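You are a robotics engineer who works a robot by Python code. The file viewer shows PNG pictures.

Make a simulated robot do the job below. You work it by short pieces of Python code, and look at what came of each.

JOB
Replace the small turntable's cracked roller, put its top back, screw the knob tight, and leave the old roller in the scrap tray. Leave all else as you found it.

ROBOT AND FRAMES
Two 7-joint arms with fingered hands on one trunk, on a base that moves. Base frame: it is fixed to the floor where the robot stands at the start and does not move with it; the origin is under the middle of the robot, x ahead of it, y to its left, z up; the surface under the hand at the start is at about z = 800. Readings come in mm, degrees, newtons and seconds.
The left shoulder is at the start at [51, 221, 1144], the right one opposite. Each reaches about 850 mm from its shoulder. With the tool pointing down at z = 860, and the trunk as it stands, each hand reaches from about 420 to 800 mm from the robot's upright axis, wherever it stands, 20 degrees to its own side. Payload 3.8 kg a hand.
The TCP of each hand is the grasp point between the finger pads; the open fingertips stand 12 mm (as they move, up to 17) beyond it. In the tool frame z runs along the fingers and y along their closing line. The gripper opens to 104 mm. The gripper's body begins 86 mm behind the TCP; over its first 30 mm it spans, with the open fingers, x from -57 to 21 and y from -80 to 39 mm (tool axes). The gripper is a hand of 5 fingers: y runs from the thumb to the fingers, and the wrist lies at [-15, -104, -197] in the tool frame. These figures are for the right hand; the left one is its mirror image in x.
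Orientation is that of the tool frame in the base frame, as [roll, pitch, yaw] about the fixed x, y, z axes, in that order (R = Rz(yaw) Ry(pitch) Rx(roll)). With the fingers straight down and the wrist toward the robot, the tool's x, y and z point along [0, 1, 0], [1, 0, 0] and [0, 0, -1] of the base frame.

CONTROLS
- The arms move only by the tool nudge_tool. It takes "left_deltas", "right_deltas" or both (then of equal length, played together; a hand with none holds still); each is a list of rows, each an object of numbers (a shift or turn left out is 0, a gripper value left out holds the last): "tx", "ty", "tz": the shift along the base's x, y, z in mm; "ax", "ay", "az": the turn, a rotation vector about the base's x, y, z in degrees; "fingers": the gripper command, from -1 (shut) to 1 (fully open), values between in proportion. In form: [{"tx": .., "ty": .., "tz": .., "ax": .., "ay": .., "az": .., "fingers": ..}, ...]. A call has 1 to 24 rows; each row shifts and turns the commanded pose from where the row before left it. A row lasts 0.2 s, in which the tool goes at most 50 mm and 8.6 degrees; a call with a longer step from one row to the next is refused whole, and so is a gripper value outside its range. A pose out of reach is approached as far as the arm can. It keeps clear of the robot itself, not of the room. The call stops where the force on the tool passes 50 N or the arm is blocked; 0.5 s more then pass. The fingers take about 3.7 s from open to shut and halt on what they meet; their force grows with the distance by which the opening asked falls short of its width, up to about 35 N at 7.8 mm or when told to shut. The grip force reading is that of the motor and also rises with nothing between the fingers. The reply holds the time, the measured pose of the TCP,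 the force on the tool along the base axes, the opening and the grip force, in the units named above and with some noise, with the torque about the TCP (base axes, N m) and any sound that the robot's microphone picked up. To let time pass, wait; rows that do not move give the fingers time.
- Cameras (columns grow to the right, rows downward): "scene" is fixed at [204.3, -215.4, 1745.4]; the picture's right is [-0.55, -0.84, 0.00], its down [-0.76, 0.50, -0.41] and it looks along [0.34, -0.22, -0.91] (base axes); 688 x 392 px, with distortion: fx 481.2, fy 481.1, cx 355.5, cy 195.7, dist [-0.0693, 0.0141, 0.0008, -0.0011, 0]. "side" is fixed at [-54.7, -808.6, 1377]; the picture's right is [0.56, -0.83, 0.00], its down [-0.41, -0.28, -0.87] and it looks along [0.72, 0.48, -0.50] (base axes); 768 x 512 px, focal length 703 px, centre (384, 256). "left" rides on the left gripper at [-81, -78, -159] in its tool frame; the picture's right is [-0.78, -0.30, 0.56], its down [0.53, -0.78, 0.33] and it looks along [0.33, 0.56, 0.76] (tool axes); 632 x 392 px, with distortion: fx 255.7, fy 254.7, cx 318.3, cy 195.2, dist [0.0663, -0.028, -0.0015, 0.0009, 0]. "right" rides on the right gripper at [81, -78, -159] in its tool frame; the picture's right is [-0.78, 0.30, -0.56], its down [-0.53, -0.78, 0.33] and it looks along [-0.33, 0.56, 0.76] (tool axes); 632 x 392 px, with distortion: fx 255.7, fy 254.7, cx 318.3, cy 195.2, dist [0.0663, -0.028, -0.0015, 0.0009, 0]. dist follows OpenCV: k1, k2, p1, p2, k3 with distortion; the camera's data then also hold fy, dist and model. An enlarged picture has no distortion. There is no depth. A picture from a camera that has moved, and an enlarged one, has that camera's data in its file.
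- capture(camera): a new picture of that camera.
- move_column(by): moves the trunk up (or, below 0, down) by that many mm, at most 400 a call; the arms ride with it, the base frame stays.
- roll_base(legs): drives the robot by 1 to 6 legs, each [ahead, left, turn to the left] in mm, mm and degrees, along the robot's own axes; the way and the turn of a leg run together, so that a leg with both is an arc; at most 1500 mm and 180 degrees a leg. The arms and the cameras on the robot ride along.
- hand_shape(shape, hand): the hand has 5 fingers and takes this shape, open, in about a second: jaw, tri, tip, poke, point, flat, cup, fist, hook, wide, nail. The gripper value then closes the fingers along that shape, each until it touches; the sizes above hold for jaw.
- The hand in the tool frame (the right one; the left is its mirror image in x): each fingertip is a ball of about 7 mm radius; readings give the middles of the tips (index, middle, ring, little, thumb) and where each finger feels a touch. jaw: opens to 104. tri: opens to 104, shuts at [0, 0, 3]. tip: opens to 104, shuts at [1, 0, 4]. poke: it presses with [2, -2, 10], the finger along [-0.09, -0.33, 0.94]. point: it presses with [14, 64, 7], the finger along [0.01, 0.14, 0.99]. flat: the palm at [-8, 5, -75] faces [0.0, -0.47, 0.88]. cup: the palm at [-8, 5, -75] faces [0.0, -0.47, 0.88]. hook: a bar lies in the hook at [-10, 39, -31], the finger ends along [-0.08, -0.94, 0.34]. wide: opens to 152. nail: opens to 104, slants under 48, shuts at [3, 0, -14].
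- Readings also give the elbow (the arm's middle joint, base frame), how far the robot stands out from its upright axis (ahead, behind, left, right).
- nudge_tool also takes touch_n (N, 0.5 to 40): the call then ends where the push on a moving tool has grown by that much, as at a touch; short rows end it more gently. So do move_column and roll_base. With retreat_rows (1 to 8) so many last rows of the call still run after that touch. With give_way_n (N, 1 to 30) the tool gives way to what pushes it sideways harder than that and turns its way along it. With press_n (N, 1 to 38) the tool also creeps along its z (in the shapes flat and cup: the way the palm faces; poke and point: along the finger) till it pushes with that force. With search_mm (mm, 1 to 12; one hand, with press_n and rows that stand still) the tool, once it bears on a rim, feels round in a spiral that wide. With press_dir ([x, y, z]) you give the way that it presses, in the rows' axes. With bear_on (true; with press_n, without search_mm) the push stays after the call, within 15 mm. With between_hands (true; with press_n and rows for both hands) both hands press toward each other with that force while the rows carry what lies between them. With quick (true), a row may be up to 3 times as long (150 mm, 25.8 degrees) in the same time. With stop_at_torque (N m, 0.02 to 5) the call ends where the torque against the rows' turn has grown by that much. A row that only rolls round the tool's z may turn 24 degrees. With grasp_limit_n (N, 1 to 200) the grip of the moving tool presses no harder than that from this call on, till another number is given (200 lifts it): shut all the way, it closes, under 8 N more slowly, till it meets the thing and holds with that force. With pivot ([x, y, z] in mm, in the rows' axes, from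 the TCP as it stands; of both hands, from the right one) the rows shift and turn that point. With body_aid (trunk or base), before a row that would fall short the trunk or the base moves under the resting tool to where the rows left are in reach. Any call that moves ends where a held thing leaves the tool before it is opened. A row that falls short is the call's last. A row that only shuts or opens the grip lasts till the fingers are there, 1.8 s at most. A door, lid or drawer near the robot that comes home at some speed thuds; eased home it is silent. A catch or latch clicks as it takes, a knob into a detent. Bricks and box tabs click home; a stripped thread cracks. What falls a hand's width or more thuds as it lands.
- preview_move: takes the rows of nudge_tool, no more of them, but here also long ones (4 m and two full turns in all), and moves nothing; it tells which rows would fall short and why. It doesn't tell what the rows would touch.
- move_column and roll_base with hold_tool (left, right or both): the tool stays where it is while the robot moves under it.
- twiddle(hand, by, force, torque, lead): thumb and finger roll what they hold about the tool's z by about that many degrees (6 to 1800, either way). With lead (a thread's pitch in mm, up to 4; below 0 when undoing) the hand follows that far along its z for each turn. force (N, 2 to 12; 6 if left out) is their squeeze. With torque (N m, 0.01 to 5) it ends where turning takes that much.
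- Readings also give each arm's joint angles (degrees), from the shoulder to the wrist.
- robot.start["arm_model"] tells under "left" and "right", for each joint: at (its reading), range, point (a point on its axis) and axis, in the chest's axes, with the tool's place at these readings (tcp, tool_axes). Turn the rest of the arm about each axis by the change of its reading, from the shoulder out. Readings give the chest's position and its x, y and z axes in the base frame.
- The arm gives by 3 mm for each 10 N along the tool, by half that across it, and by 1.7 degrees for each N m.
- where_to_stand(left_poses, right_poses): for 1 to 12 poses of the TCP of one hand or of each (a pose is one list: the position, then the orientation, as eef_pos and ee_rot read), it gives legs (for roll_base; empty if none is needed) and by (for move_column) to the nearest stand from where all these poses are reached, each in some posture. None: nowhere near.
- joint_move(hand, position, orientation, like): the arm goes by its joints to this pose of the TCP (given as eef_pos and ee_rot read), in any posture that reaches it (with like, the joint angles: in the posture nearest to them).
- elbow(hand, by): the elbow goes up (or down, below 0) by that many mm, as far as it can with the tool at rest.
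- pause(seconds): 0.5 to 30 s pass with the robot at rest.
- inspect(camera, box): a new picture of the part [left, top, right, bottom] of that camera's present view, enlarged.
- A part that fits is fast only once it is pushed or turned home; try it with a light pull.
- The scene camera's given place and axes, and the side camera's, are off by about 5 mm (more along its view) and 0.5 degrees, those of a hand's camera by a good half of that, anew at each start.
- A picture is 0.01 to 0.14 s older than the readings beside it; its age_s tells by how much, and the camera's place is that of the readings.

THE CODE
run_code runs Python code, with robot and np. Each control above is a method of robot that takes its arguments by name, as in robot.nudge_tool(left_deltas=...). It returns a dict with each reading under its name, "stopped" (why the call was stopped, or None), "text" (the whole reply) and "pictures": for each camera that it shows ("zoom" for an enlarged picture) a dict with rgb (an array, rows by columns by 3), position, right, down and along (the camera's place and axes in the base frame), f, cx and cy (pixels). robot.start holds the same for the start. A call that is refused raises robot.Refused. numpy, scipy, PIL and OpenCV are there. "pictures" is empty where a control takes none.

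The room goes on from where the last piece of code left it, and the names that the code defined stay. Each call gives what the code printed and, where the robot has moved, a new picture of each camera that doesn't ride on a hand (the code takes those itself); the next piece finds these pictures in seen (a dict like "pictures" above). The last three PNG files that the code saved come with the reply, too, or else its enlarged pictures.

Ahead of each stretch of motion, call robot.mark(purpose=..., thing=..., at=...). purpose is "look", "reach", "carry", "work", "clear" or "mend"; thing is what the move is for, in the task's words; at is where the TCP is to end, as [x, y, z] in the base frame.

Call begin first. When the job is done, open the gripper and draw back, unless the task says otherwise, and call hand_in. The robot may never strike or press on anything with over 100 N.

Request:
begin()

```text
The code runs in /workdir/runs/start0.
clock: 0.0
left_eef_pos: [574.7, -24.5, 1057.2]
left_ee_rot: [179.9, 0.0, 90.0]
left_wrist_force: [-0.8, -0.5, 0.3]
left_ft_torque: [0.02, 0.0, -0.03]
left_grip_width: 103.5
left_gripper_force: 0.1
left_shape: jaw
left_fingertips: [[-6.5, 58.1, 2.8], [11.2, 58.6, 4.5], [27.7, 60.0, -0.1], [42.8, 56.4, -18.5], [-0.1, -58.4, 1.7]]
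left_joint angles: [77.1, 3.1, -44.5, 87.2, 25.0, -107.6, 47.0]
left_elbow: [330.9, 216.4, 1061.9]
right_eef_pos: [339.6, -463.4, 1020.2]
right_ee_rot: [180.0, -0.1, 90.0]
right_wrist_force: [-0.2, 1.0, -0.1]
right_ft_torque: [-0.01, 0.0, -0.01]
right_grip_width: 103.8
right_gripper_force: 0.2
right_shape: jaw
right_fingertips: [[6.4, 57.6, 3.1], [-10.9, 58.8, 4.0], [-27.9, 59.0, -0.6], [-43.3, 56.4, -18.5], [0.4, -59.0, 2.6]]
right_joint angles: [58.3, 136.1, -54.9, 128.3, 116.7, -39.9, -2.9]
right_elbow: [-84.8, -441.7, 1280.3]
trunk travel left (down, up): [-223.0, 234.0]
robot x, y, heading: [1.2, -1.5, 0.0]
stands out: [650.0, 316.0, 300.0, 526.0]
chest position: [12.5, -1.0, 1150.4]
chest axes: [[0.9896, 0.0, -0.1437], [0.0, 1.0, 0.0001], [0.1437, -0.0001, 0.9896]]
at 0 s; pictures: scene, side
```

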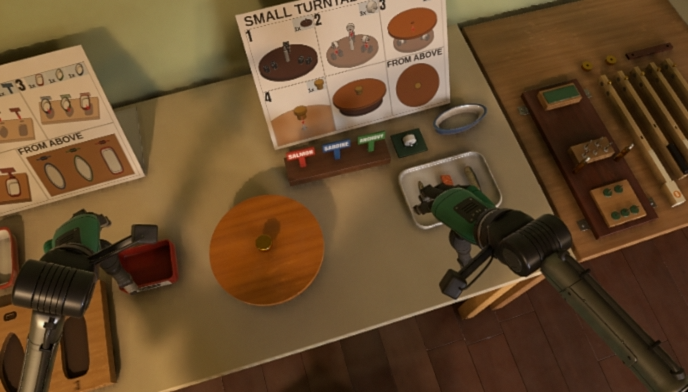

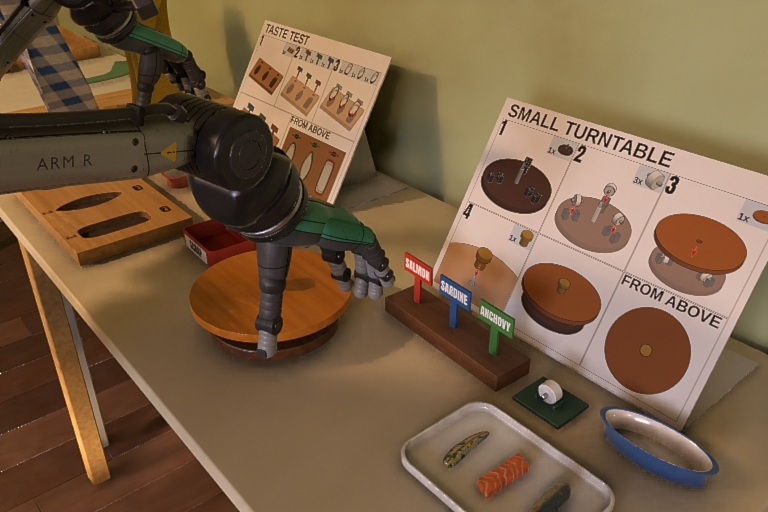

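```python
from PIL import Image
import cv2, os
print(robot.start.keys())
print(robot.start['arm_model'])
def save(p,name):
    Image.fromarray(p['rgb'] if isinstance(p,dict) else p).save(name)
r=robot.inspect(camera='side',box=[430,90,768,430]); save(r['pictures']['zoom'],'a.png'); print(r['text']); print({k:v for k,v in r['pictures']['zoom'].items() if k!='rgb'})
r=robot.inspect(camera='side',box=[500,355,610,435]); save(r['pictures']['zoom'],'b.png')
r=robot.inspect(camera='scene',box=[100,180,340,320]); save(r['pictures']['zoom'],'c.png')
```

```text
dict_keys(['stopped', 'text', 'clock', 'left_eef_pos', 'left_ee_rot', 'left_wrist_force', 'left_ft_torque', 'left_grip_width', 'left_gripper_force', 'left_shape', 'left_fingertips', 'left_joint angles', 'left_elbow', 'right_eef_pos', 'right_ee_rot', 'right_wrist_force', 'right_ft_torque', 'right_grip_width', 'right_gripper_force', 'right_shape', 'right_fingertips', 'right_joint angles', 'right_elbow', 'trunk travel left (down, up)', 'robot x, y, heading', 'stands out', 'chest position', 'chest axes', 'pictures', 'arm_model'])
{'left': {'at': [77.12, 3.12, -44.53, 87.19, 25.01, -107.62, 46.99], 'range': [[-66.0, 170.0], [-23.0, 147.0], [-147.0, 147.0], [2.0, 144.0], [-164.0, 164.0], [-115.0, 115.0], [-172.0, 172.0]], 'point': [[39.7, 152.2, 0.2], [39.7, 221.2, 0.2], [125.0, 226.0, -19.3], [329.8, 216.4, -44.4], [383.8, 145.9, 18.8], [438.1, -9.5, 169.3], [477.2, -9.4, 130.6]], 'axis': [[0.0, -1.0, 0.0001], [0.2227, 0.0001, 0.9749], [-0.9734, -0.0543, 0.2224], [-0.1184, -0.7119, -0.6922], [-0.2435, 0.6966, -0.6749], [-0.5144, -0.6826, -0.5191], [-0.71, -0.0005, 0.7042]], 'slides': [False, False, False, False, False, False, False], 'tcp': [569.8, -24.4, -10.9], 'tool_axes': [[-0.0009, 1.0, -0.0001], [0.9897, 0.0009, 0.1432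], [0.1432, 0.0, -0.9897]]}, 'right': {'at': [58.26, 136.07, -54.91, 128.27, 116.74, -39.89, -2.95], 'range': [[-66.0, 170.0], [-23.0, 147.0], [-147.0, 147.0], [2.0, 144.0], [-164.0, 164.0], [-115.0, 115.0], [-172.0, 172.0]], 'point': [[39.7, -151.9, 0.2], [39.7, -221.0, 0.3], [-13.9, -281.7, 33.5], [-115.9, -441.0, 116.5], [-11.3, -471.3, 119.9], [210.8, -478.7, 100.9], [249.9, -478.7, 62.2]], 'axis': [[0.0, -1.0, 0.0001], [-0.5259, -0.0001, -0.8505], [-0.6126, -0.6937, 0.3789], [0.0911, 0.4141, 0.9056], [0.9958, -0.033, -0.0851], [-0.0362, -0.9987, -0.0365], [0.7103, 0.0, -0.7039]], 'slides': [False, False, False, False, False, False, False], 'tcp': [342.5, -463.7, -79.3], 'tool_axes': [[0.0, 1.0, 0.0], [0.9896, 0.0, 0.1437], [0.1437, 0.0, -0.9896]]}}
1.51 times; it has an f, cx and cy of its own
{'position': array([ -54.7, -808.6, 1377. ]), 'right': array([ 0.5592, -0.829 ,  0.    ]), 'down': array([-0.4143, -0.2794, -0.8662]), 'along': array([ 0.7181,  0.4844, -0.4997]), 'f': 1059.2, 'cx': 189.7, 'cy': 250.0, 'age_s': 0.028}
at 0 s; pictures: a.png, b.png, c.png
```

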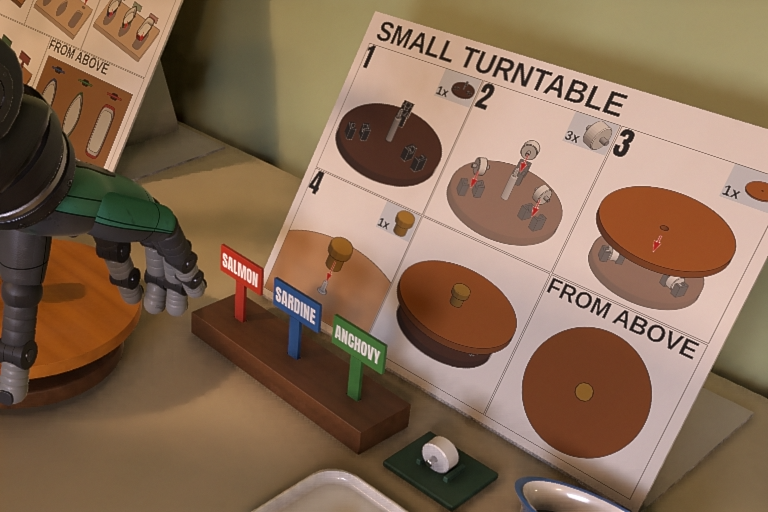

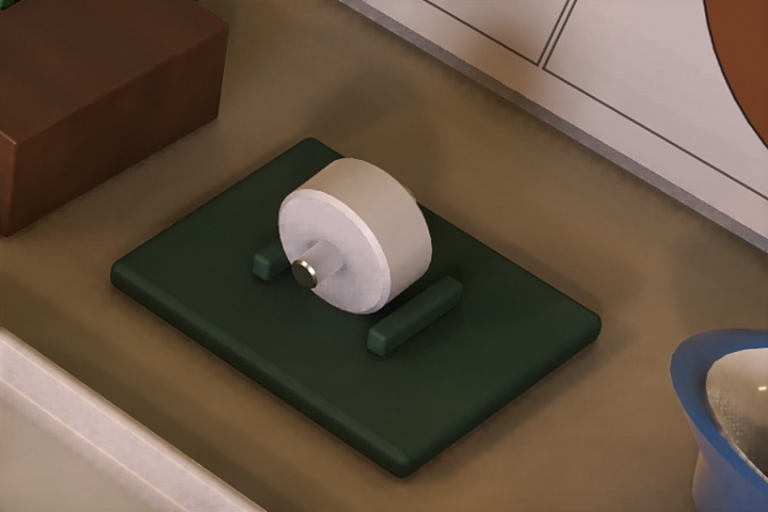

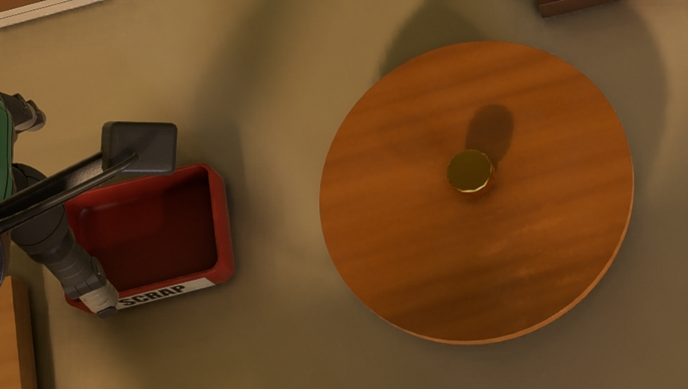

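```python
r=robot.inspect(camera='side',box=[470,130,650,260]); save(r['pictures']['zoom'],'a.png')
r=robot.inspect(camera='side',box=[180,240,370,370]); save(r['pictures']['zoom'],'b.png')
pl=robot.capture(camera='left')['pictures']['left']; pr=robot.capture(camera='right')['pictures']['right']
print({k:v for k,v in pl.items() if k!='rgb'})
print({k:v for k,v in pr.items() if k!='rgb'})
save(np.vstack([pl['rgb'],pr['rgb']]),'c.png')
print({k:v for k,v in robot.start['pictures']['scene'].items() if k!='rgb'})
```

```text
{'position': array([ 494.3, -106.2, 1215.9]), 'right': array([-0.2964, -0.7768, -0.5556]), 'down': array([-0.7775,  0.5341, -0.332 ]), 'along': array([ 0.5546,  0.3336, -0.7623]), 'f': 255.7, 'cx': 318.3, 'cy': 195.2, 'fy': 254.7, 'dist': array([ 0.0663, -0.028 , -0.0015,  0.0009,  0.    ]), 'model': 'radial', 'age_s': 0.014}
{'position': array([ 260.6, -383.9, 1181.8]), 'right': array([ 0.2968, -0.7763,  0.5561]), 'down': array([-0.776 , -0.5355, -0.3334]), 'along': array([ 0.5565, -0.3325, -0.7613]), 'f': 255.7, 'cx': 318.3, 'cy': 195.2, 'fy': 254.7, 'dist': array([ 0.0663, -0.028 , -0.0015,  0.0009,  0.    ]), 'model': 'radial', 'age_s': 0.017}
{'position': array([ 204.3, -215.4, 1745.4]), 'right': array([-0.5468, -0.8372,  0.    ]), 'down': array([-0.7644,  0.4992, -0.408 ]), 'along': array([ 0.3416, -0.2231, -0.913 ]), 'f': 481.2, 'cx': 355.5, 'cy': 195.7, 'fy': 481.1, 'dist': array([-0.0693,  0.0141,  0.0008, -0.0011,  0.    ]), 'model': 'radial', 'age_s': 0.038}
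at 0 s; pictures: a.png, b.png, c.png
```

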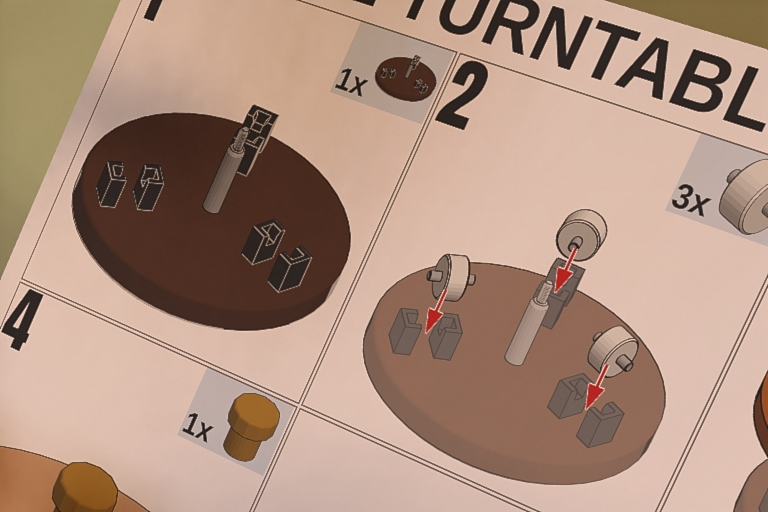

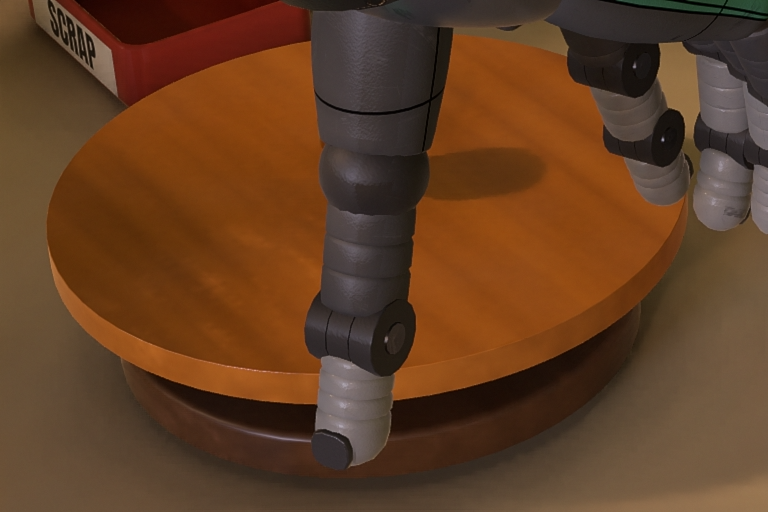

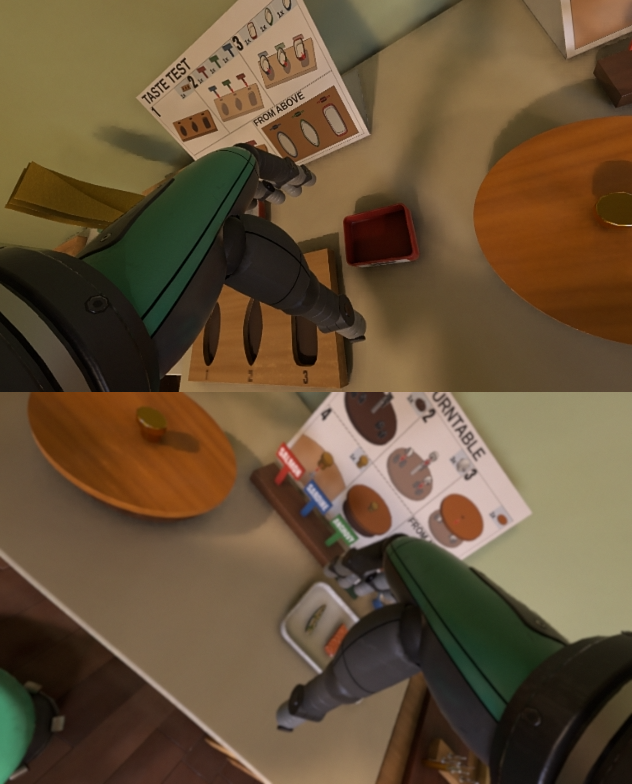

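```python
from scipy.spatial.transform import Rotation as Ro
from scipy.optimize import least_squares
def K_(p): return np.array([[p['f'],0,p['cx']],[0,p.get('fy',p['f']),p['cy']],[0,0,1.]])
def Rc(p):
    M=np.array([p['right'],p['down'],p['along']],float).T
    U,S,Vt=np.linalg.svd(M); return U@Vt
def ray(p,u,v):
    d=p.get('dist')
    if d is not None:
        x,y=cv2.undistortPointsIter(np.array([[[u,v]]],float),K_(p),np.array(d,float),None,None,(3,50,1e-9))[0,0]
    else:
        x,y=(u-p['cx'])/p['f'],(v-p['cy'])/p.get('fy',p['f'])
    w=Rc(p)@np.array([x,y,1.]); return np.array(p['position'],float),w/np.linalg.norm(w)
def hit(p,u,v,z):
    o,d=ray(p,u,v); return o+d*(z-o[2])/d[2]
def proj(p,P):
    P=np.atleast_2d(np.array(P,float)); c=(P-np.array(p['position']))@Rc(p)
    d=p.get('dist'); d=np.zeros(5) if d is None else np.array(d,float)
    return cv2.projectPoints(c,np.zeros(3),np.zeros(3),K_(p),d)[0].reshape(-1,2)
def tri(obs):
    A=np.zeros((3,3));b=np.zeros(3);rs=[]
    for p,u,v in obs:
        o,d=ray(p,u,v);M=np.eye(3)-np.outer(d,d);A+=M;b+=M@o;rs.append((o,M))
    X=np.linalg.solve(A,b); return X,[round(float(np.linalg.norm(M@(X-o))),2) for o,M in rs]
def zoom(cam,box): return robot.inspect(camera=cam,box=[int(round(b)) for b in box])['pictures']['zoom']
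def cap(cam): return robot.capture(camera=cam)['pictures'][cam]
def zoomat(cam,P,half,base=None):
    p=base or cap(cam); u,v=proj(p,P)[0]; H,W=p['rgb'].shape[:2]
    hw=half; hh=half*H/W
    u=min(max(u,hw),W-hw); v=min(max(v,hh),H-hh)
    return zoom(cam,[u-hw,v-hh,u+hw,v+hh])
np.set_printoptions(precision=1,suppress=True)
S0=robot.start['pictures']['scene']; D0=robot.start['pictures']['side']
print(tri([(S0,263.5,241.5),(pl,617,207),(pr,151,418-392)]))
zs=zoom('scene',[204,185,330,310]); zr=zoom('right',[20,0,250,140]); zl=zoom('left',[460,110,632,350])
for n,z in zip('abc',[zs,zr,zl]): save(z,n+'.png'); print({k:v for k,v in z.items() if k!='rgb'})
```

```text
(array([ 537.2, -225.7,  894.6]), [3.27, 1.76, 1.66])
{'position': array([ 204.3, -215.4, 1745.4]), 'right': array([-0.5, -0.8,  0. ]), 'down': array([-0.8,  0.5, -0.4]), 'along': array([ 0.3, -0.2, -0.9]), 'f': 1482.1, 'cx': 618.5, 'cy': 33.2, 'age_s': 0.038}
{'position': array([ 260.6, -383.9, 1181.8]), 'right': array([ 0.3, -0.8,  0.6]), 'down': array([-0.8, -0.5, -0.3]), 'along': array([ 0.6, -0.3, -0.8]), 'f': 719.5, 'cx': 818.5, 'cy': 536.5, 'age_s': 0.017}
{'position': array([ 494.3, -106.2, 1215.9]), 'right': array([-0.3, -0.8, -0.6]), 'down': array([-0.8,  0.5, -0.3]), 'along': array([ 0.6,  0.3, -0.8]), 'f': 423.8, 'cx': 96.6, 'cy': 138.2, 'age_s': 0.014}
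at 0 s; pictures: a.png, b.png, c.png
```

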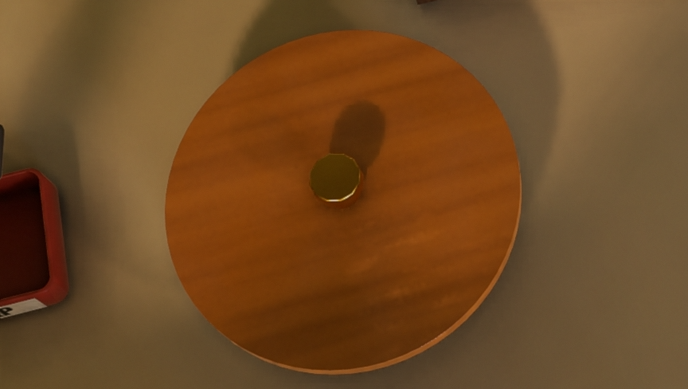

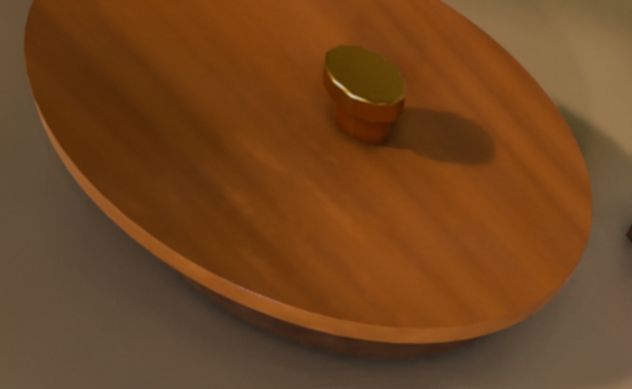

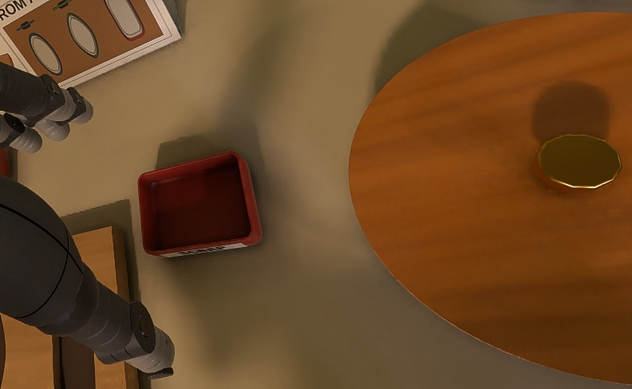

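```python
zd=zoom('side',[180,240,370,370])
X,e=tri([(zs,334.5,177),(zr,365,75),(zl,579.5,160.5)]); print('knob top',X,e)
obs=[(zs,[(165,215),(355,30),(521,180),(330,369),(200,110),(480,80),(205,318),(470,310)]),
     (zr,[(25,45),(592,205),(430,328),(250,288),(100,190),(540,75),(560,290)]),
     (zl,[(349,175),(590,12),(400,74),(420,303),(560,371)]),
     (zd,[(47,225),(688,205),(270,371),(150,103),(600,307),(130,336),(290,43)])]
def circ_res(x,obs):
    out=[]
    for p,pts in obs:
        for u,v in pts:
            h=hit(p,u,v,x[2]); out.append(np.hypot(h[0]-x[0],h[1]-x[1])-x[3])
    return np.array(out)
f=least_squares(circ_res,[537,-226,865,110],args=(obs,)); print(f.x,f.fun)
for o in obs:
    g=least_squares(lambda x:circ_res([x[0],x[1],f.x[2],x[2]],[o]),[537,-226,110]); print(g.x,g.fun)
print('knob dia',np.linalg.norm(hit(zs,309,177,X[2])-hit(zs,360,177,X[2])))
g=least_squares(lambda x:circ_res([f.x[0],f.x[1],x[0],x[1]],[(zd,[(125,385),(200,447),(300,475),(400,472),(500,451),(600,402),(638,345)])]),[800,95]);print('base bottom',g.x,g.fun)
g=least_squares(lambda x:circ_res([f.x[0],f.x[1],x[0],f.x[3]],[(zd,[(270,402),(130,366),(600,338),(450,390)])]),[850]);print('disc bottom',g.x,g.fun)
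print('roller',tri([(S0,409.5,139.5),(D0,551,390)]))
for n,uv in dict(edge1=(170,391),edge2=(440,305),edge3=(548,213),back=(130,105),back2=(235,80),tray=(150,262),sign1=(291,184),sign2=(389,164),card1=(275,150),card2=(448,106),ft1=(399,175),ft2=(418,228),board=(115,380),board2=(103,280),tcard=(146,176)).items():
    print(n,hit(S0,*uv,800))
z1=zoom('scene',[375,122,445,162]); save(z1,'a.png')
z2=zoom('right',[120,5,190,60]); save(z2,'b.png')
z3=zoom('side',[440,220,550,300]); save(z3,'c.png')
```

```text
knob top [ 534.9 -226.1  897.3] [2.14, 0.6, 1.88]
[ 538.8 -227.2  858.8  110.5] [-1.   1.5  1.7 -1.4 -0.4  2.8 -1.   0.6  3.2 -1.1 -7.2 -6.3 -2.2 11.6
 -3.2 -1.4 -1.9 -4.3  2.8  3.1  3.6 -2.2  3.7 -4.8  1.5  5.4 -2.9]
[ 539.1 -229.   110.9] [ 0.1 -0.3 -0.2 -0.5 -0.3  0.5  0.5  0.1]
[ 547.3 -220.1  114. ] [-0.7 -2.7  0.4  0.1  0.2  1.6  1.2]
[ 534.6 -227.2  111.1] [ 0.2  0.5 -0.8  0.9 -0.8]
[ 533.4 -228.5  109.7] [ 1.3 -0.2 -1.  -3.   0.1  0.9  1.8]
knob dia 30.6384110616946
base bottom [804.2  95.6] [ 2.8  1.7  1.7 -0.7 -1.  -0.2 -4.3]
disc bottom [844.3] [ 0.8  4.  -1.2 -2.3]
roller (array([ 596.1, -614. ,  820.6]), [3.8, 3.8])
edge1 [414.1  57.6 800. ]
edge2 [ 270.4 -456.9  800. ]
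edge3 [ 298.5 -769.9  800. ]
back [1052.3 -125.   800. ]
back2 [ 976.6 -369.8  800. ]
tray [663.8 -12.3 800. ]
sign1 [ 658.2 -344.1  800. ]
sign2 [ 581.9 -550.8  800. ]
card1 [ 751.6 -356.3  800. ]
card2 [ 632.9 -756.4  800. ]
ft1 [ 547.5 -553.7  800. ]
ft2 [ 424.5 -515.5  800. ]
board [487.6 138.3 800. ]
board2 [681.5  85.3 800. ]
tcard [852.4 -83.6 800. ]
at 0 s; pictures: a.png, b.png, c.png
```

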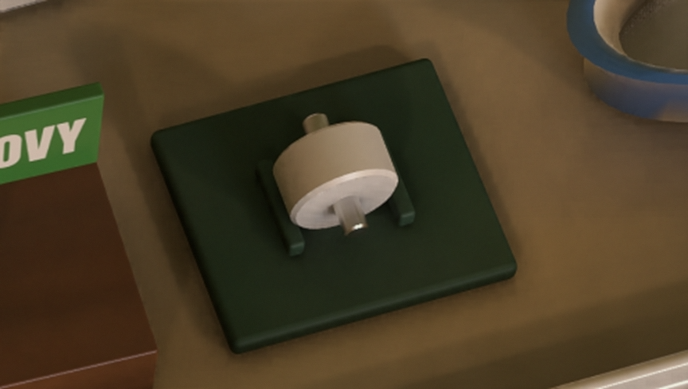

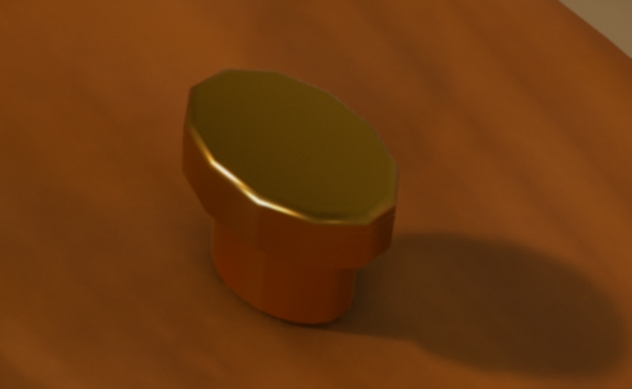

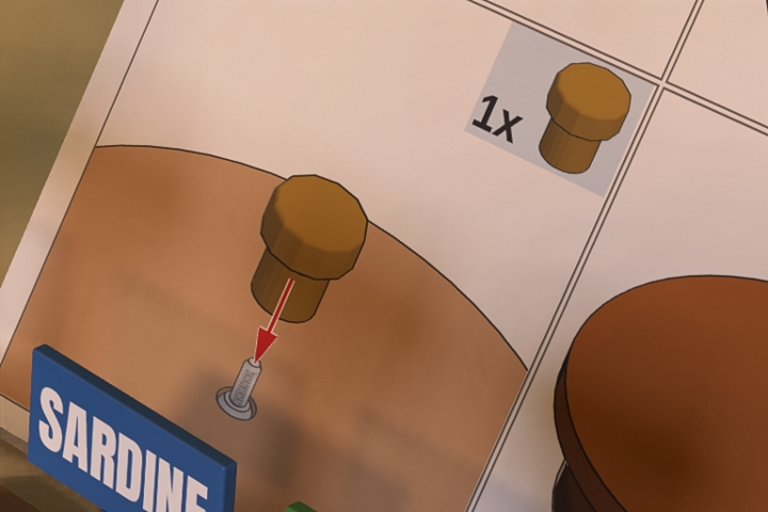

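```python
from scipy.spatial.transform import Slerp
AM=robot.start['arm_model']; last=dict(robot.start)
def upd(r):
    for k,v in r.items():
        if k not in('pictures',): last[k]=v
    return r
def pose(h): return np.array(last[h+'_eef_pos'],float),Ro.from_euler('xyz',last[h+'_ee_rot'],degrees=True)
def fk(h,q,full=False):
    m=AM[h]; R=np.eye(3); t=np.zeros(3); pts=[]
    for i in range(7):
        a=np.array(m['axis'][i]); a=a/np.linalg.norm(a); p=np.array(m['point'][i])
        pts.append(R@p+t)
        Ri=Ro.from_rotvec(a*np.radians(q[i]-m['at'][i])).as_matrix()
        t=t+R@(p-Ri@p); R=R@Ri
    C=np.array(last['chest axes']).T; c=np.array(last['chest position'])
    P=C@(R@np.array(m['tcp'])+t)+c; T=C@R@np.array(m['tool_axes']).T
    if full: return P,T,[C@p+c for p in pts]
    return P,T
def ik(h,P,R,q0,w=0.02):
    rg=np.array(AM[h]['range']); q0=np.clip(q0,rg[:,0]+1,rg[:,1]-1)
    def f(q):
        p,T=fk(h,q); return np.r_[p-P,3*np.degrees((Ro.from_matrix(T)*R.inv()).as_rotvec()),w*(q-q0)]
    s=least_squares(f,q0,bounds=(rg[:,0],rg[:,1])); return s.x,np.linalg.norm(s.fun[:6])
def Rdown(az): # tool z down, tool y (thumb->fingers) at azimuth az
    return Ro.from_euler('xyz',[180,0,90+az],degrees=True)
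def Rrim(az,pitch=0):
    z=np.array([np.cos(np.radians(az)),np.sin(np.radians(az)),0]); y=np.array([0,0,-1.]); x=np.cross(y,z)
    return Ro.from_rotvec(x*np.radians(pitch))*Ro.from_matrix(np.array([x,y,z]).T)
def row(d=(0,0,0),a=(0,0,0),f=None):
    r=dict(tx=float(d[0]),ty=float(d[1]),tz=float(d[2]),ax=float(a[0]),ay=float(a[1]),az=float(a[2]))
    if f is not None: r['fingers']=float(np.clip(f,-1,1))
    return r
def fo(mm): return mm/104*2-1
C0=np.array([536.,-226.])
rng=np.random.default_rng(0)
for az in(-30,-55,-80,-100):
    R=Rrim(az); z=R.as_matrix()[:,2]; P=np.r_[C0,859]-85*z
    sols=[]
    rg=np.array(AM['left']['range'])
    for k in range(6):
        q0=np.array(last['left_joint angles']) if k==0 else rng.uniform(rg[:,0],rg[:,1])*0.6
        q,e=ik('left',P,R,q0)
        if e<1: print(az,k,q,fk('left',q,True)[2][3])
    p,Rn=pose('left')
    pv=robot.preview_move(left_deltas=[row(P-50*z-p,np.degrees((R*Rn.inv()).as_rotvec()))]); print(az,np.degrees((R*Rn.inv()).as_rotvec()),pv['text'])
p,Rn=pose('right')
print(robot.preview_move(right_deltas=[row(np.r_[C0,935]-p),row((0,0,-45))])['text'])
```

```text
-30 1 [ 18.5  -5.2 -56.5 102.9 161.1  65.7  29.3] [119.3 169.2 863.8]
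-30 3 [  16.6   -6.5  -55.2  102.9  -19.9  -65.  -152.8] [110.4 163.2 863. ]
-30 5 [  86.1    3.1 -111.1  102.9 -164.    67.4   95.9] [ 336.1  208.3 1072.9]
-30 [-110.5   29.6  110.3] left hand would fall short: row 1 (row 1: the arm would meet the robot's body; short by 36.0 mm and 20.0 degrees; another posture of the arm reaches the last pose; with body_aid the robot looks for a place from which the rows are in reach)
left fingertips at the last pose, as now bent (base frame): [[424.0, -155.0, 801.0], [417.0, -170.0, 800.0], [405.0, -183.0, 799.0], [381.0, -186.0, 802.0], [420.0, -159.0, 918.0]]
-55 0 [  4.  -23.  -24.1 105.6   8.9 -67.5 139.9] [ 59.   95.  879.5]
-55 1 [  15.9   -3.   -36.8  105.6 -162.2   62.6  -17.8] [114.1 187.3 859.9]
-55 2 [  17.8   -0.6  -38.8  105.6 -161.1   61.7  -14.9] [123.  198.8 860.9]
-55 3 [  38.7   17.4  -60.3  105.6 -154.3   52.2   12.3] [209.7 282.8 905.5]
-55 4 [  60.7   24.3  -82.7  105.6   26.8  -43.4 -143.9] [274.7 313.8 978.4]
-55 5 [  4.  -23.  -24.1 105.6   8.9 -67.5 139.8] [ 59.   95.  879.5]
-55 [-94.2  49.1  94.1] every row is in reach
left fingertips at the last pose, as now bent (base frame): [[465.0, -115.0, 801.0], [451.0, -125.0, 800.0], [435.0, -132.0, 799.0], [412.0, -125.0, 802.0], [459.0, -117.0, 918.0]]
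-80 0 [ 24.4 -22.9  -7.2  87.7  29.1 -86.5 114. ] [154.5 103.4 895.9]
-80 1 [ 71.9  26.2 -86.2  87.7 -86.7  32.4 -33.7] [ 299.2  322.8 1024.8]
-80 2 [ 77.1  26.3 -92.8  87.7 -81.2  28.3 -34.5] [ 307.7  322.9 1044.3]
-80 3 [  45.8   16.6  -51.3   87.7 -110.7   55.6  -38.7] [241.1 281.4 929.1]
-80 4 [ 26.5 -13.1 -15.9  87.7  38.7 -81.5 121.4] [167.3 146.1 885.4]
-80 5 [ 102.8   17.5 -127.    87.7   -6.    11.   -85. ] [ 338.   285.3 1149.9]
-80 [-76.7  64.3  76.5] every row is in reach
left fingertips at the last pose, as now bent (base frame): [[518.0, -95.0, 801.0], [502.0, -99.0, 800.0], [484.0, -98.0, 799.0], [466.0, -82.0, 802.0], [512.0, -95.0, 918.0]]
-100 0 [ 47.7 -14.5  -8.5  56.9  47.1 -90.9  99.6] [253.4 142.8 946.1]
-100 2 [ 47.4 -17.2  -3.9  56.9  42.2 -92.6  97.8] [250.5 131.9 947.7]
-100 3 [ 47.5 -23.    6.1  56.9  31.6 -95.7  93.7] [245.5 109.  954.4]
-100 4 [ 58.5   5.6 -48.2  56.9  87.7 -72.1 107.4] [289.6 226.6 972.9]
-100 5 [ 72.3  12.6 -77.2  56.9 -63.4  58.7 -75.8] [ 316.6  255.9 1023.3]
-100 [-61.9  73.8  61.8] every row is in reach
left fingertips at the last pose, as now bent (base frame): [[564.0, -97.0, 801.0], [547.0, -95.0, 800.0], [531.0, -88.0, 799.0], [520.0, -67.0, 802.0], [559.0, -95.0, 918.0]]
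every row is in reach
right fingertips at the last pose, as now bent (base frame): [[594.0, -220.0, 889.0], [595.0, -237.0, 888.0], [595.0, -254.0, 892.0], [593.0, -269.0, 911.0], [477.0, -226.0, 890.0]]
at 0 s; pictures: scene, side
```

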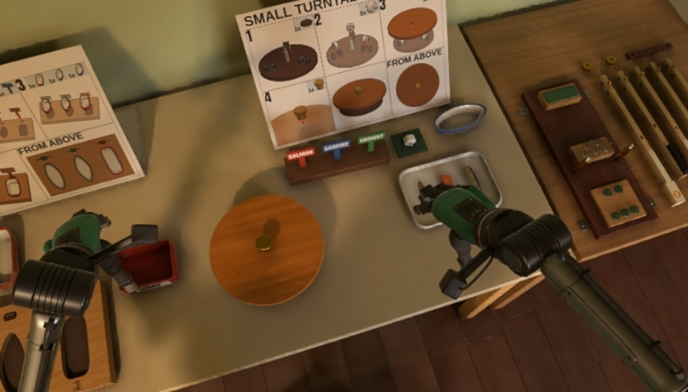

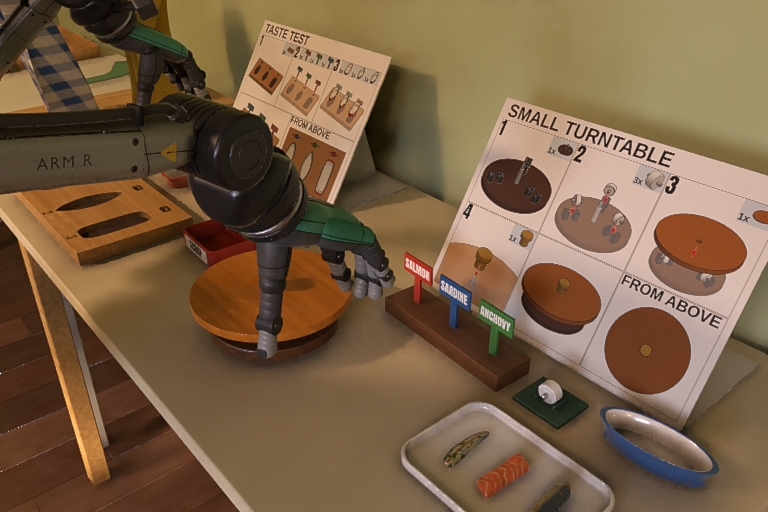

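```python
from scipy.ndimage import gaussian_filter1d
def plan(h,wps,f=None,vmax=40,amax=8,n=None,round_mm=15,f_from=0.0):
    """wps: list of (pos, Rotation or None); smooth, eased rows from the present pose"""
    p0,R0=pose(h); Ps=[p0]; Rs=[R0]
    for P,R in wps: Ps.append(np.array(P,float)); Rs.append(R if R is not None else Rs[-1])
    L=[0]
    for i in range(1,len(Ps)):
        L.append(L[-1]+max(np.linalg.norm(Ps[i]-Ps[i-1])/vmax,np.degrees((Rs[i]*Rs[i-1].inv()).magnitude())/amax,1e-3))
    L=np.array(L); M=800; s=np.linspace(0,L[-1],M)
    D=np.array([np.interp(s,L,np.array(Ps)[:,k]) for k in range(3)]).T
    if len(Ps)>2 and round_mm>0:
        sg=min(round_mm/vmax/L[-1]*M,M/8); pad=np.vstack([2*D[0]-D[:0:-1],D,2*D[-1]-D[-2::-1]])
        D=gaussian_filter1d(pad,sg,axis=0)[M-1:2*M-1]
    sl=Slerp(L,Ro.concatenate(Rs))
    if n is None: n=int(np.ceil(L[-1]+1.0)) if L[-1]>0.6 else 1
    w=np.ones(n)
    if n>=3: w[0]=w[-1]=0.5
    u=np.r_[0,np.cumsum(w)]/w.sum()*L[-1]; u[-1]=L[-1]
    Q=np.array([np.interp(u,s,D[:,k]) for k in range(3)]).T; RR=sl(np.clip(u,0,L[-1]))
    return [row(Q[i+1]-Q[i],np.degrees((RR[i+1]*RR[i].inv()).as_rotvec()),f if i>=f_from*n else None) for i in range(n)]
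def brief(r,hs=('left','right')):
    print('t',r.get('clock'),'stopped:',r.get('stopped'))
    known=set(robot.start.keys())
    for h in hs:
        if h+'_eef_pos' in r: print(h,r[h+'_eef_pos'],r[h+'_ee_rot'],'F',r[h+'_wrist_force'],'T',r[h+'_ft_torque'],'w',r[h+'_grip_width'],'gf',r[h+'_gripper_force'],'\n  tips',r.get(h+'_fingertips'),'\n  q',r.get(h+'_joint angles'),'elb',r.get(h+'_elbow'))
    for l in r['text'].split('\n'):
        if l.split(':')[0] not in known: print('  >',l)
def nud(h,rows,**kw):
    r=upd(robot.nudge_tool(**{h+'_deltas':rows},**kw)); brief(r,(h,)); return r
def go(h,wps,f=None,vmax=40,amax=8,round_mm=15,f_from=0.0,**kw):
    rows=plan(h,wps,f,vmax,amax,round_mm=round_mm,f_from=f_from)
    assert len(rows)<=24,len(rows)
    return nud(h,rows,**kw)
def pv(h,wps,**kw):
    rows=plan(h,wps,**kw); print(len(rows),robot.preview_move(**{h+'_deltas':rows[:24]})['text'])
def mosaic(cam,k=3):
    p=cap(cam); H,W=p['rgb'].shape[:2]
    return [p]+[zoom(cam,[W*i/k,H*j/k,W*(i+1)/k,H*(j+1)/k]) for j in range(k) for i in range(k)]
MOS=[('left',mosaic('left'),pose('left')),('right',mosaic('right'),pose('right'))]
AZ=-70
RL=Rrim(AZ); zL=RL.as_matrix()[:,2]
preL=np.r_[C0,880]-150*zL; print(preL)
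pv('left',[(np.r_[preL[:2]-15*zL[:2],925],RL),(preL,None)],amax=8.4)
pv('right',[([520,-245,975],Rdown(0)),(np.r_[C0,930],None)])
```

```text
[484.7 -85.  880. ]
18 every row is in reach
left fingertips at the last pose, as now bent (base frame): [[491.0, -85.0, 822.0], [475.0, -92.0, 821.0], [458.0, -94.0, 820.0], [437.0, -81.0, 823.0], [485.0, -86.0, 939.0]]
10 every row is in reach
right fingertips at the last pose, as now bent (base frame): [[594.0, -221.0, 929.0], [595.0, -238.0, 928.0], [595.0, -255.0, 932.0], [593.0, -269.0, 951.0], [477.0, -227.0, 930.0]]
at 0 s; pictures: scene, side, 039_zoom.png, 040_zoom.png, 041_zoom.png
```

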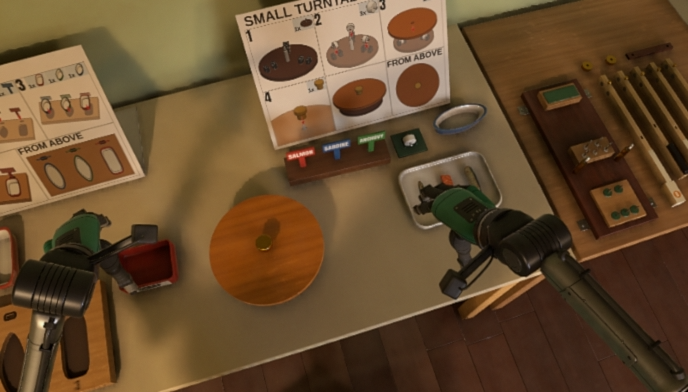

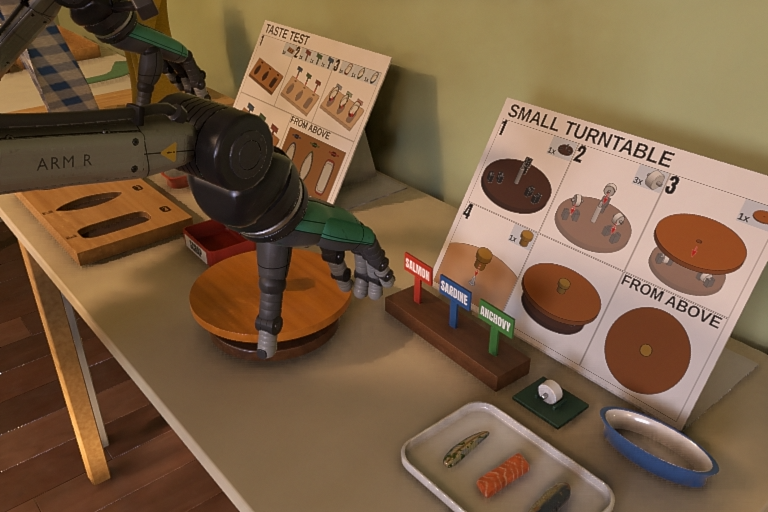

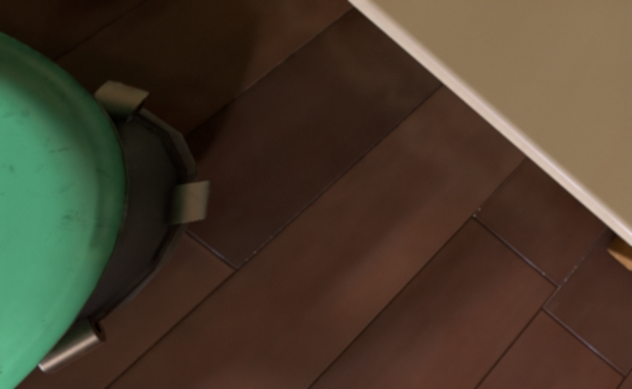

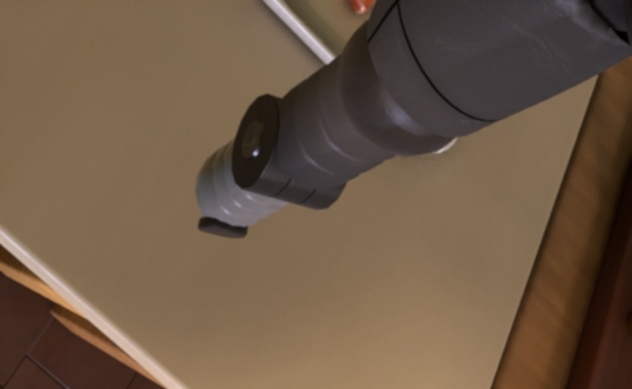

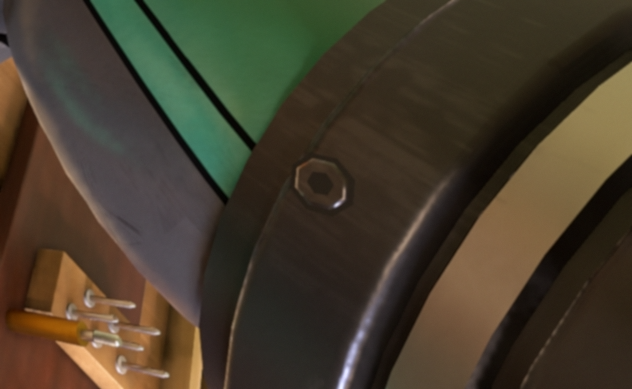

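```python
robot.mark(purpose='reach',thing="turntable's top",at=preL.tolist())
go('left',[(np.r_[preL[:2]-15*zL[:2],925],RL),(preL,None)],amax=8.4,f=fo(36))
robot.mark(purpose='reach',thing='knob',at=[536,-226,925])
r=upd(robot.hand_shape(shape='tip',hand='right')); brief(r,('right',))
go('right',[([520,-245,975],Rdown(0)),(np.r_[C0,925],None)],f=fo(52))
pl=cap('left');pr=cap('right'); save(np.vstack([pl['rgb'],pr['rgb']]),'a.png')
print(last['chest position'],last['robot x, y, heading'])
```

```text
t 4.2 stopped: None
left [484.0, -87.8, 880.0] [-89.8, 0.0, -159.9] F [1.3, -0.2, 0.4] T [0.0, -0.01, 0.02] w 36.4 gf 0.2 
  tips [[-6.2, 25.1, 3.6], [10.4, 24.4, 3.0], [26.8, 26.0, -0.4], [42.3, 28.2, -11.7], [0.0, -25.9, 3.3]] 
  q [23.0, 13.1, -30.9, 109.7, 48.3, -68.8, 148.1] elb [150.0, 271.2, 872.1]
  > left joints allow a turn about the tool's z of: [360.0, -60.0]
t 5.0 stopped: None
right [339.7, -463.5, 1020.2] [180.0, -0.1, 90.0] F [0.0, 0.2, 0.3] T [-0.01, 0.03, 0.01] w 97.8 gf 0.0 
  tips [[0.0, 57.7, 1.3], [-8.6, -3.1, -45.0], [-25.6, -7.7, -52.5], [-36.2, -9.1, -55.6], [0.4, -59.0, 2.6]] 
  q [58.3, 136.1, -54.9, 128.2, 116.8, -39.9, -3.0] elb [-84.8, -441.7, 1280.3]
t 7.8 stopped: None
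right [534.4, -226.0, 923.9] [180.0, -0.1, 90.0] F [0.6, -0.4, 0.0] T [0.0, 0.0, 0.01] w 51.7 gf 0.0 
  tips [[0.7, 32.7, 4.0], [-9.1, -3.7, -46.8], [-24.8, -7.9, -56.2], [-37.0, -8.1, -61.1], [-1.2, -33.2, 2.5]] 
  q [-33.0, 133.9, 26.9, 116.0, 68.5, -38.1, 75.6] elb [210.8, -422.9, 1287.6]
  > right joints allow a turn about the tool's z of: [90.0, -20.0]
[12.2, -1.0, 1150.7] [1.2, -1.5, 0.0]
at 8 s; pictures: scene, side, a.png
```

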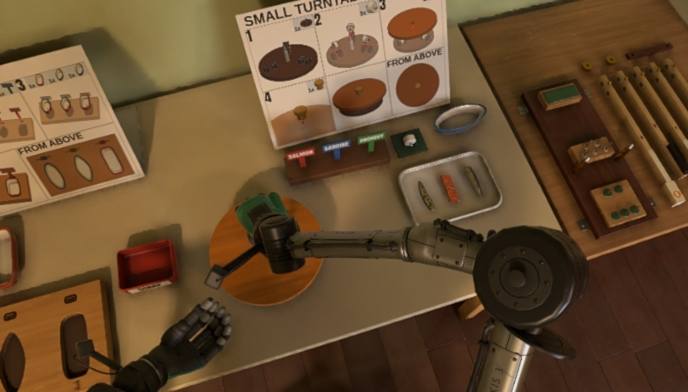

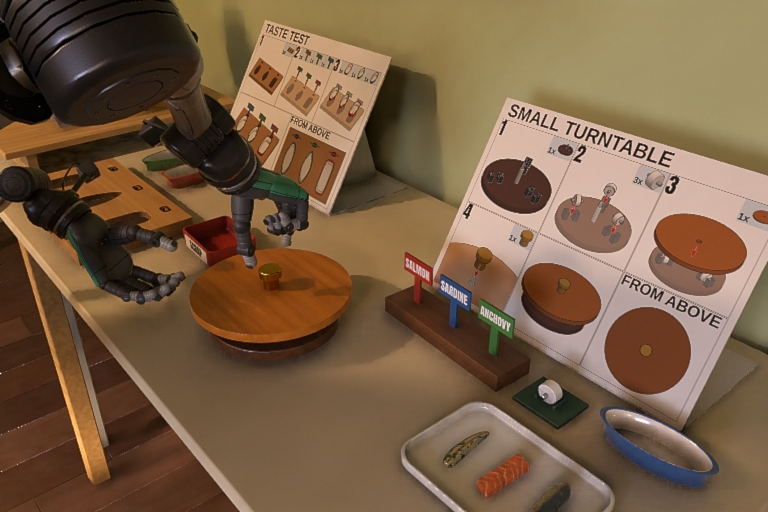

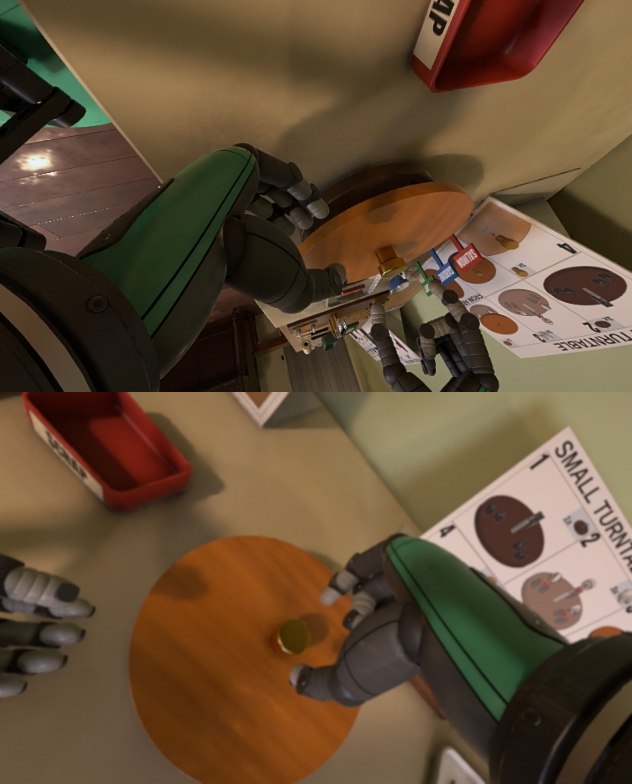

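```python
def look(cam,P,half_mm,W=800,H=600,up=(0,0,1),navg=1):
    """enlarged picture, re-aimed at P with 'up' upward"""
    b=cap(cam); o=np.array(b['position']); P=np.array(P,float); a=P-o; dist=np.linalg.norm(a); a/=dist
    rt=np.cross(a,np.array(up,float)); rt/=np.linalg.norm(rt); dn=np.cross(a,rt)
    v=dict(position=o,right=rt,down=dn,along=a,f=W/2*dist/half_mm,cx=W/2,cy=H/2,cam=cam)
    cs=np.array([o+ray(v,u,w)[1]*dist for u in(0,W/2,W) for w in(0,H/2,H)]); uv=proj(b,cs); h,w=b['rgb'].shape[:2]
    box=[max(uv[:,0].min(),0),max(uv[:,1].min(),0),min(uv[:,0].max(),w),min(uv[:,1].max(),h)]
    zs_=[zoom(cam,box) for _ in range(navg)]; z=dict(zs_[0])
    for k in('position','right','down','along'): z[k]=np.mean([q[k] for q in zs_],0)
    img=np.mean([q['rgb'].astype(np.float32) for q in zs_],0)
    v['position']=z['position']; v['Rcam']=Rc(z)
    Hm=K_(v)@Rc(v).T@Rc(z)@np.linalg.inv(K_(z))
    v['rgb']=np.clip(cv2.warpPerspective(img,Hm,(W,H),flags=cv2.INTER_CUBIC),0,255).astype(np.uint8); return v
def tips(h):
    p,R=pose(h); return p+R.apply(np.array(last[h+'_fingertips']))
def gam(img,g=0.7): return (255*(img/255.)**g).astype(np.uint8)
def poly(img,v,Ps,col=(0,255,0),closed=True):
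    cv2.polylines(img,[np.round(proj(v,Ps)*16).astype(np.int32)],closed,col,1,cv2.LINE_AA,4)
def circ(c,r,ax=(0,0,1),n=72):
    ax=np.array(ax,float); ax/=np.linalg.norm(ax); e=np.cross(ax,[0.3,0.9,0.1]); e/=np.linalg.norm(e); g=np.cross(ax,e); t=np.linspace(0,2*np.pi,n,endpoint=False)
    return np.array(c)+r*(np.outer(np.cos(t),e)+np.outer(np.sin(t),g))
def drawtips(img,v,h,idx=(0,4),col=(0,255,255)):
    for i in idx:
        t=tips(h)[i]; poly(img,v,circ(t,7,t-v['position']),col)
V={}
for n,c in zip('abc',('left','right','side')):
    v=look(c,[535,-226,900],60,navg=3); V[c]=v; im=gam(v['rgb']); drawtips(im,v,'right'); poly(im,v,circ([535,-226,897],15)); save(im,n+'.png')
MOS+= [('left',mosaic('left'),pose('left')),('right',mosaic('right'),pose('right'))]
```

```text
at 8 s; pictures: a.png, b.png, c.png
```

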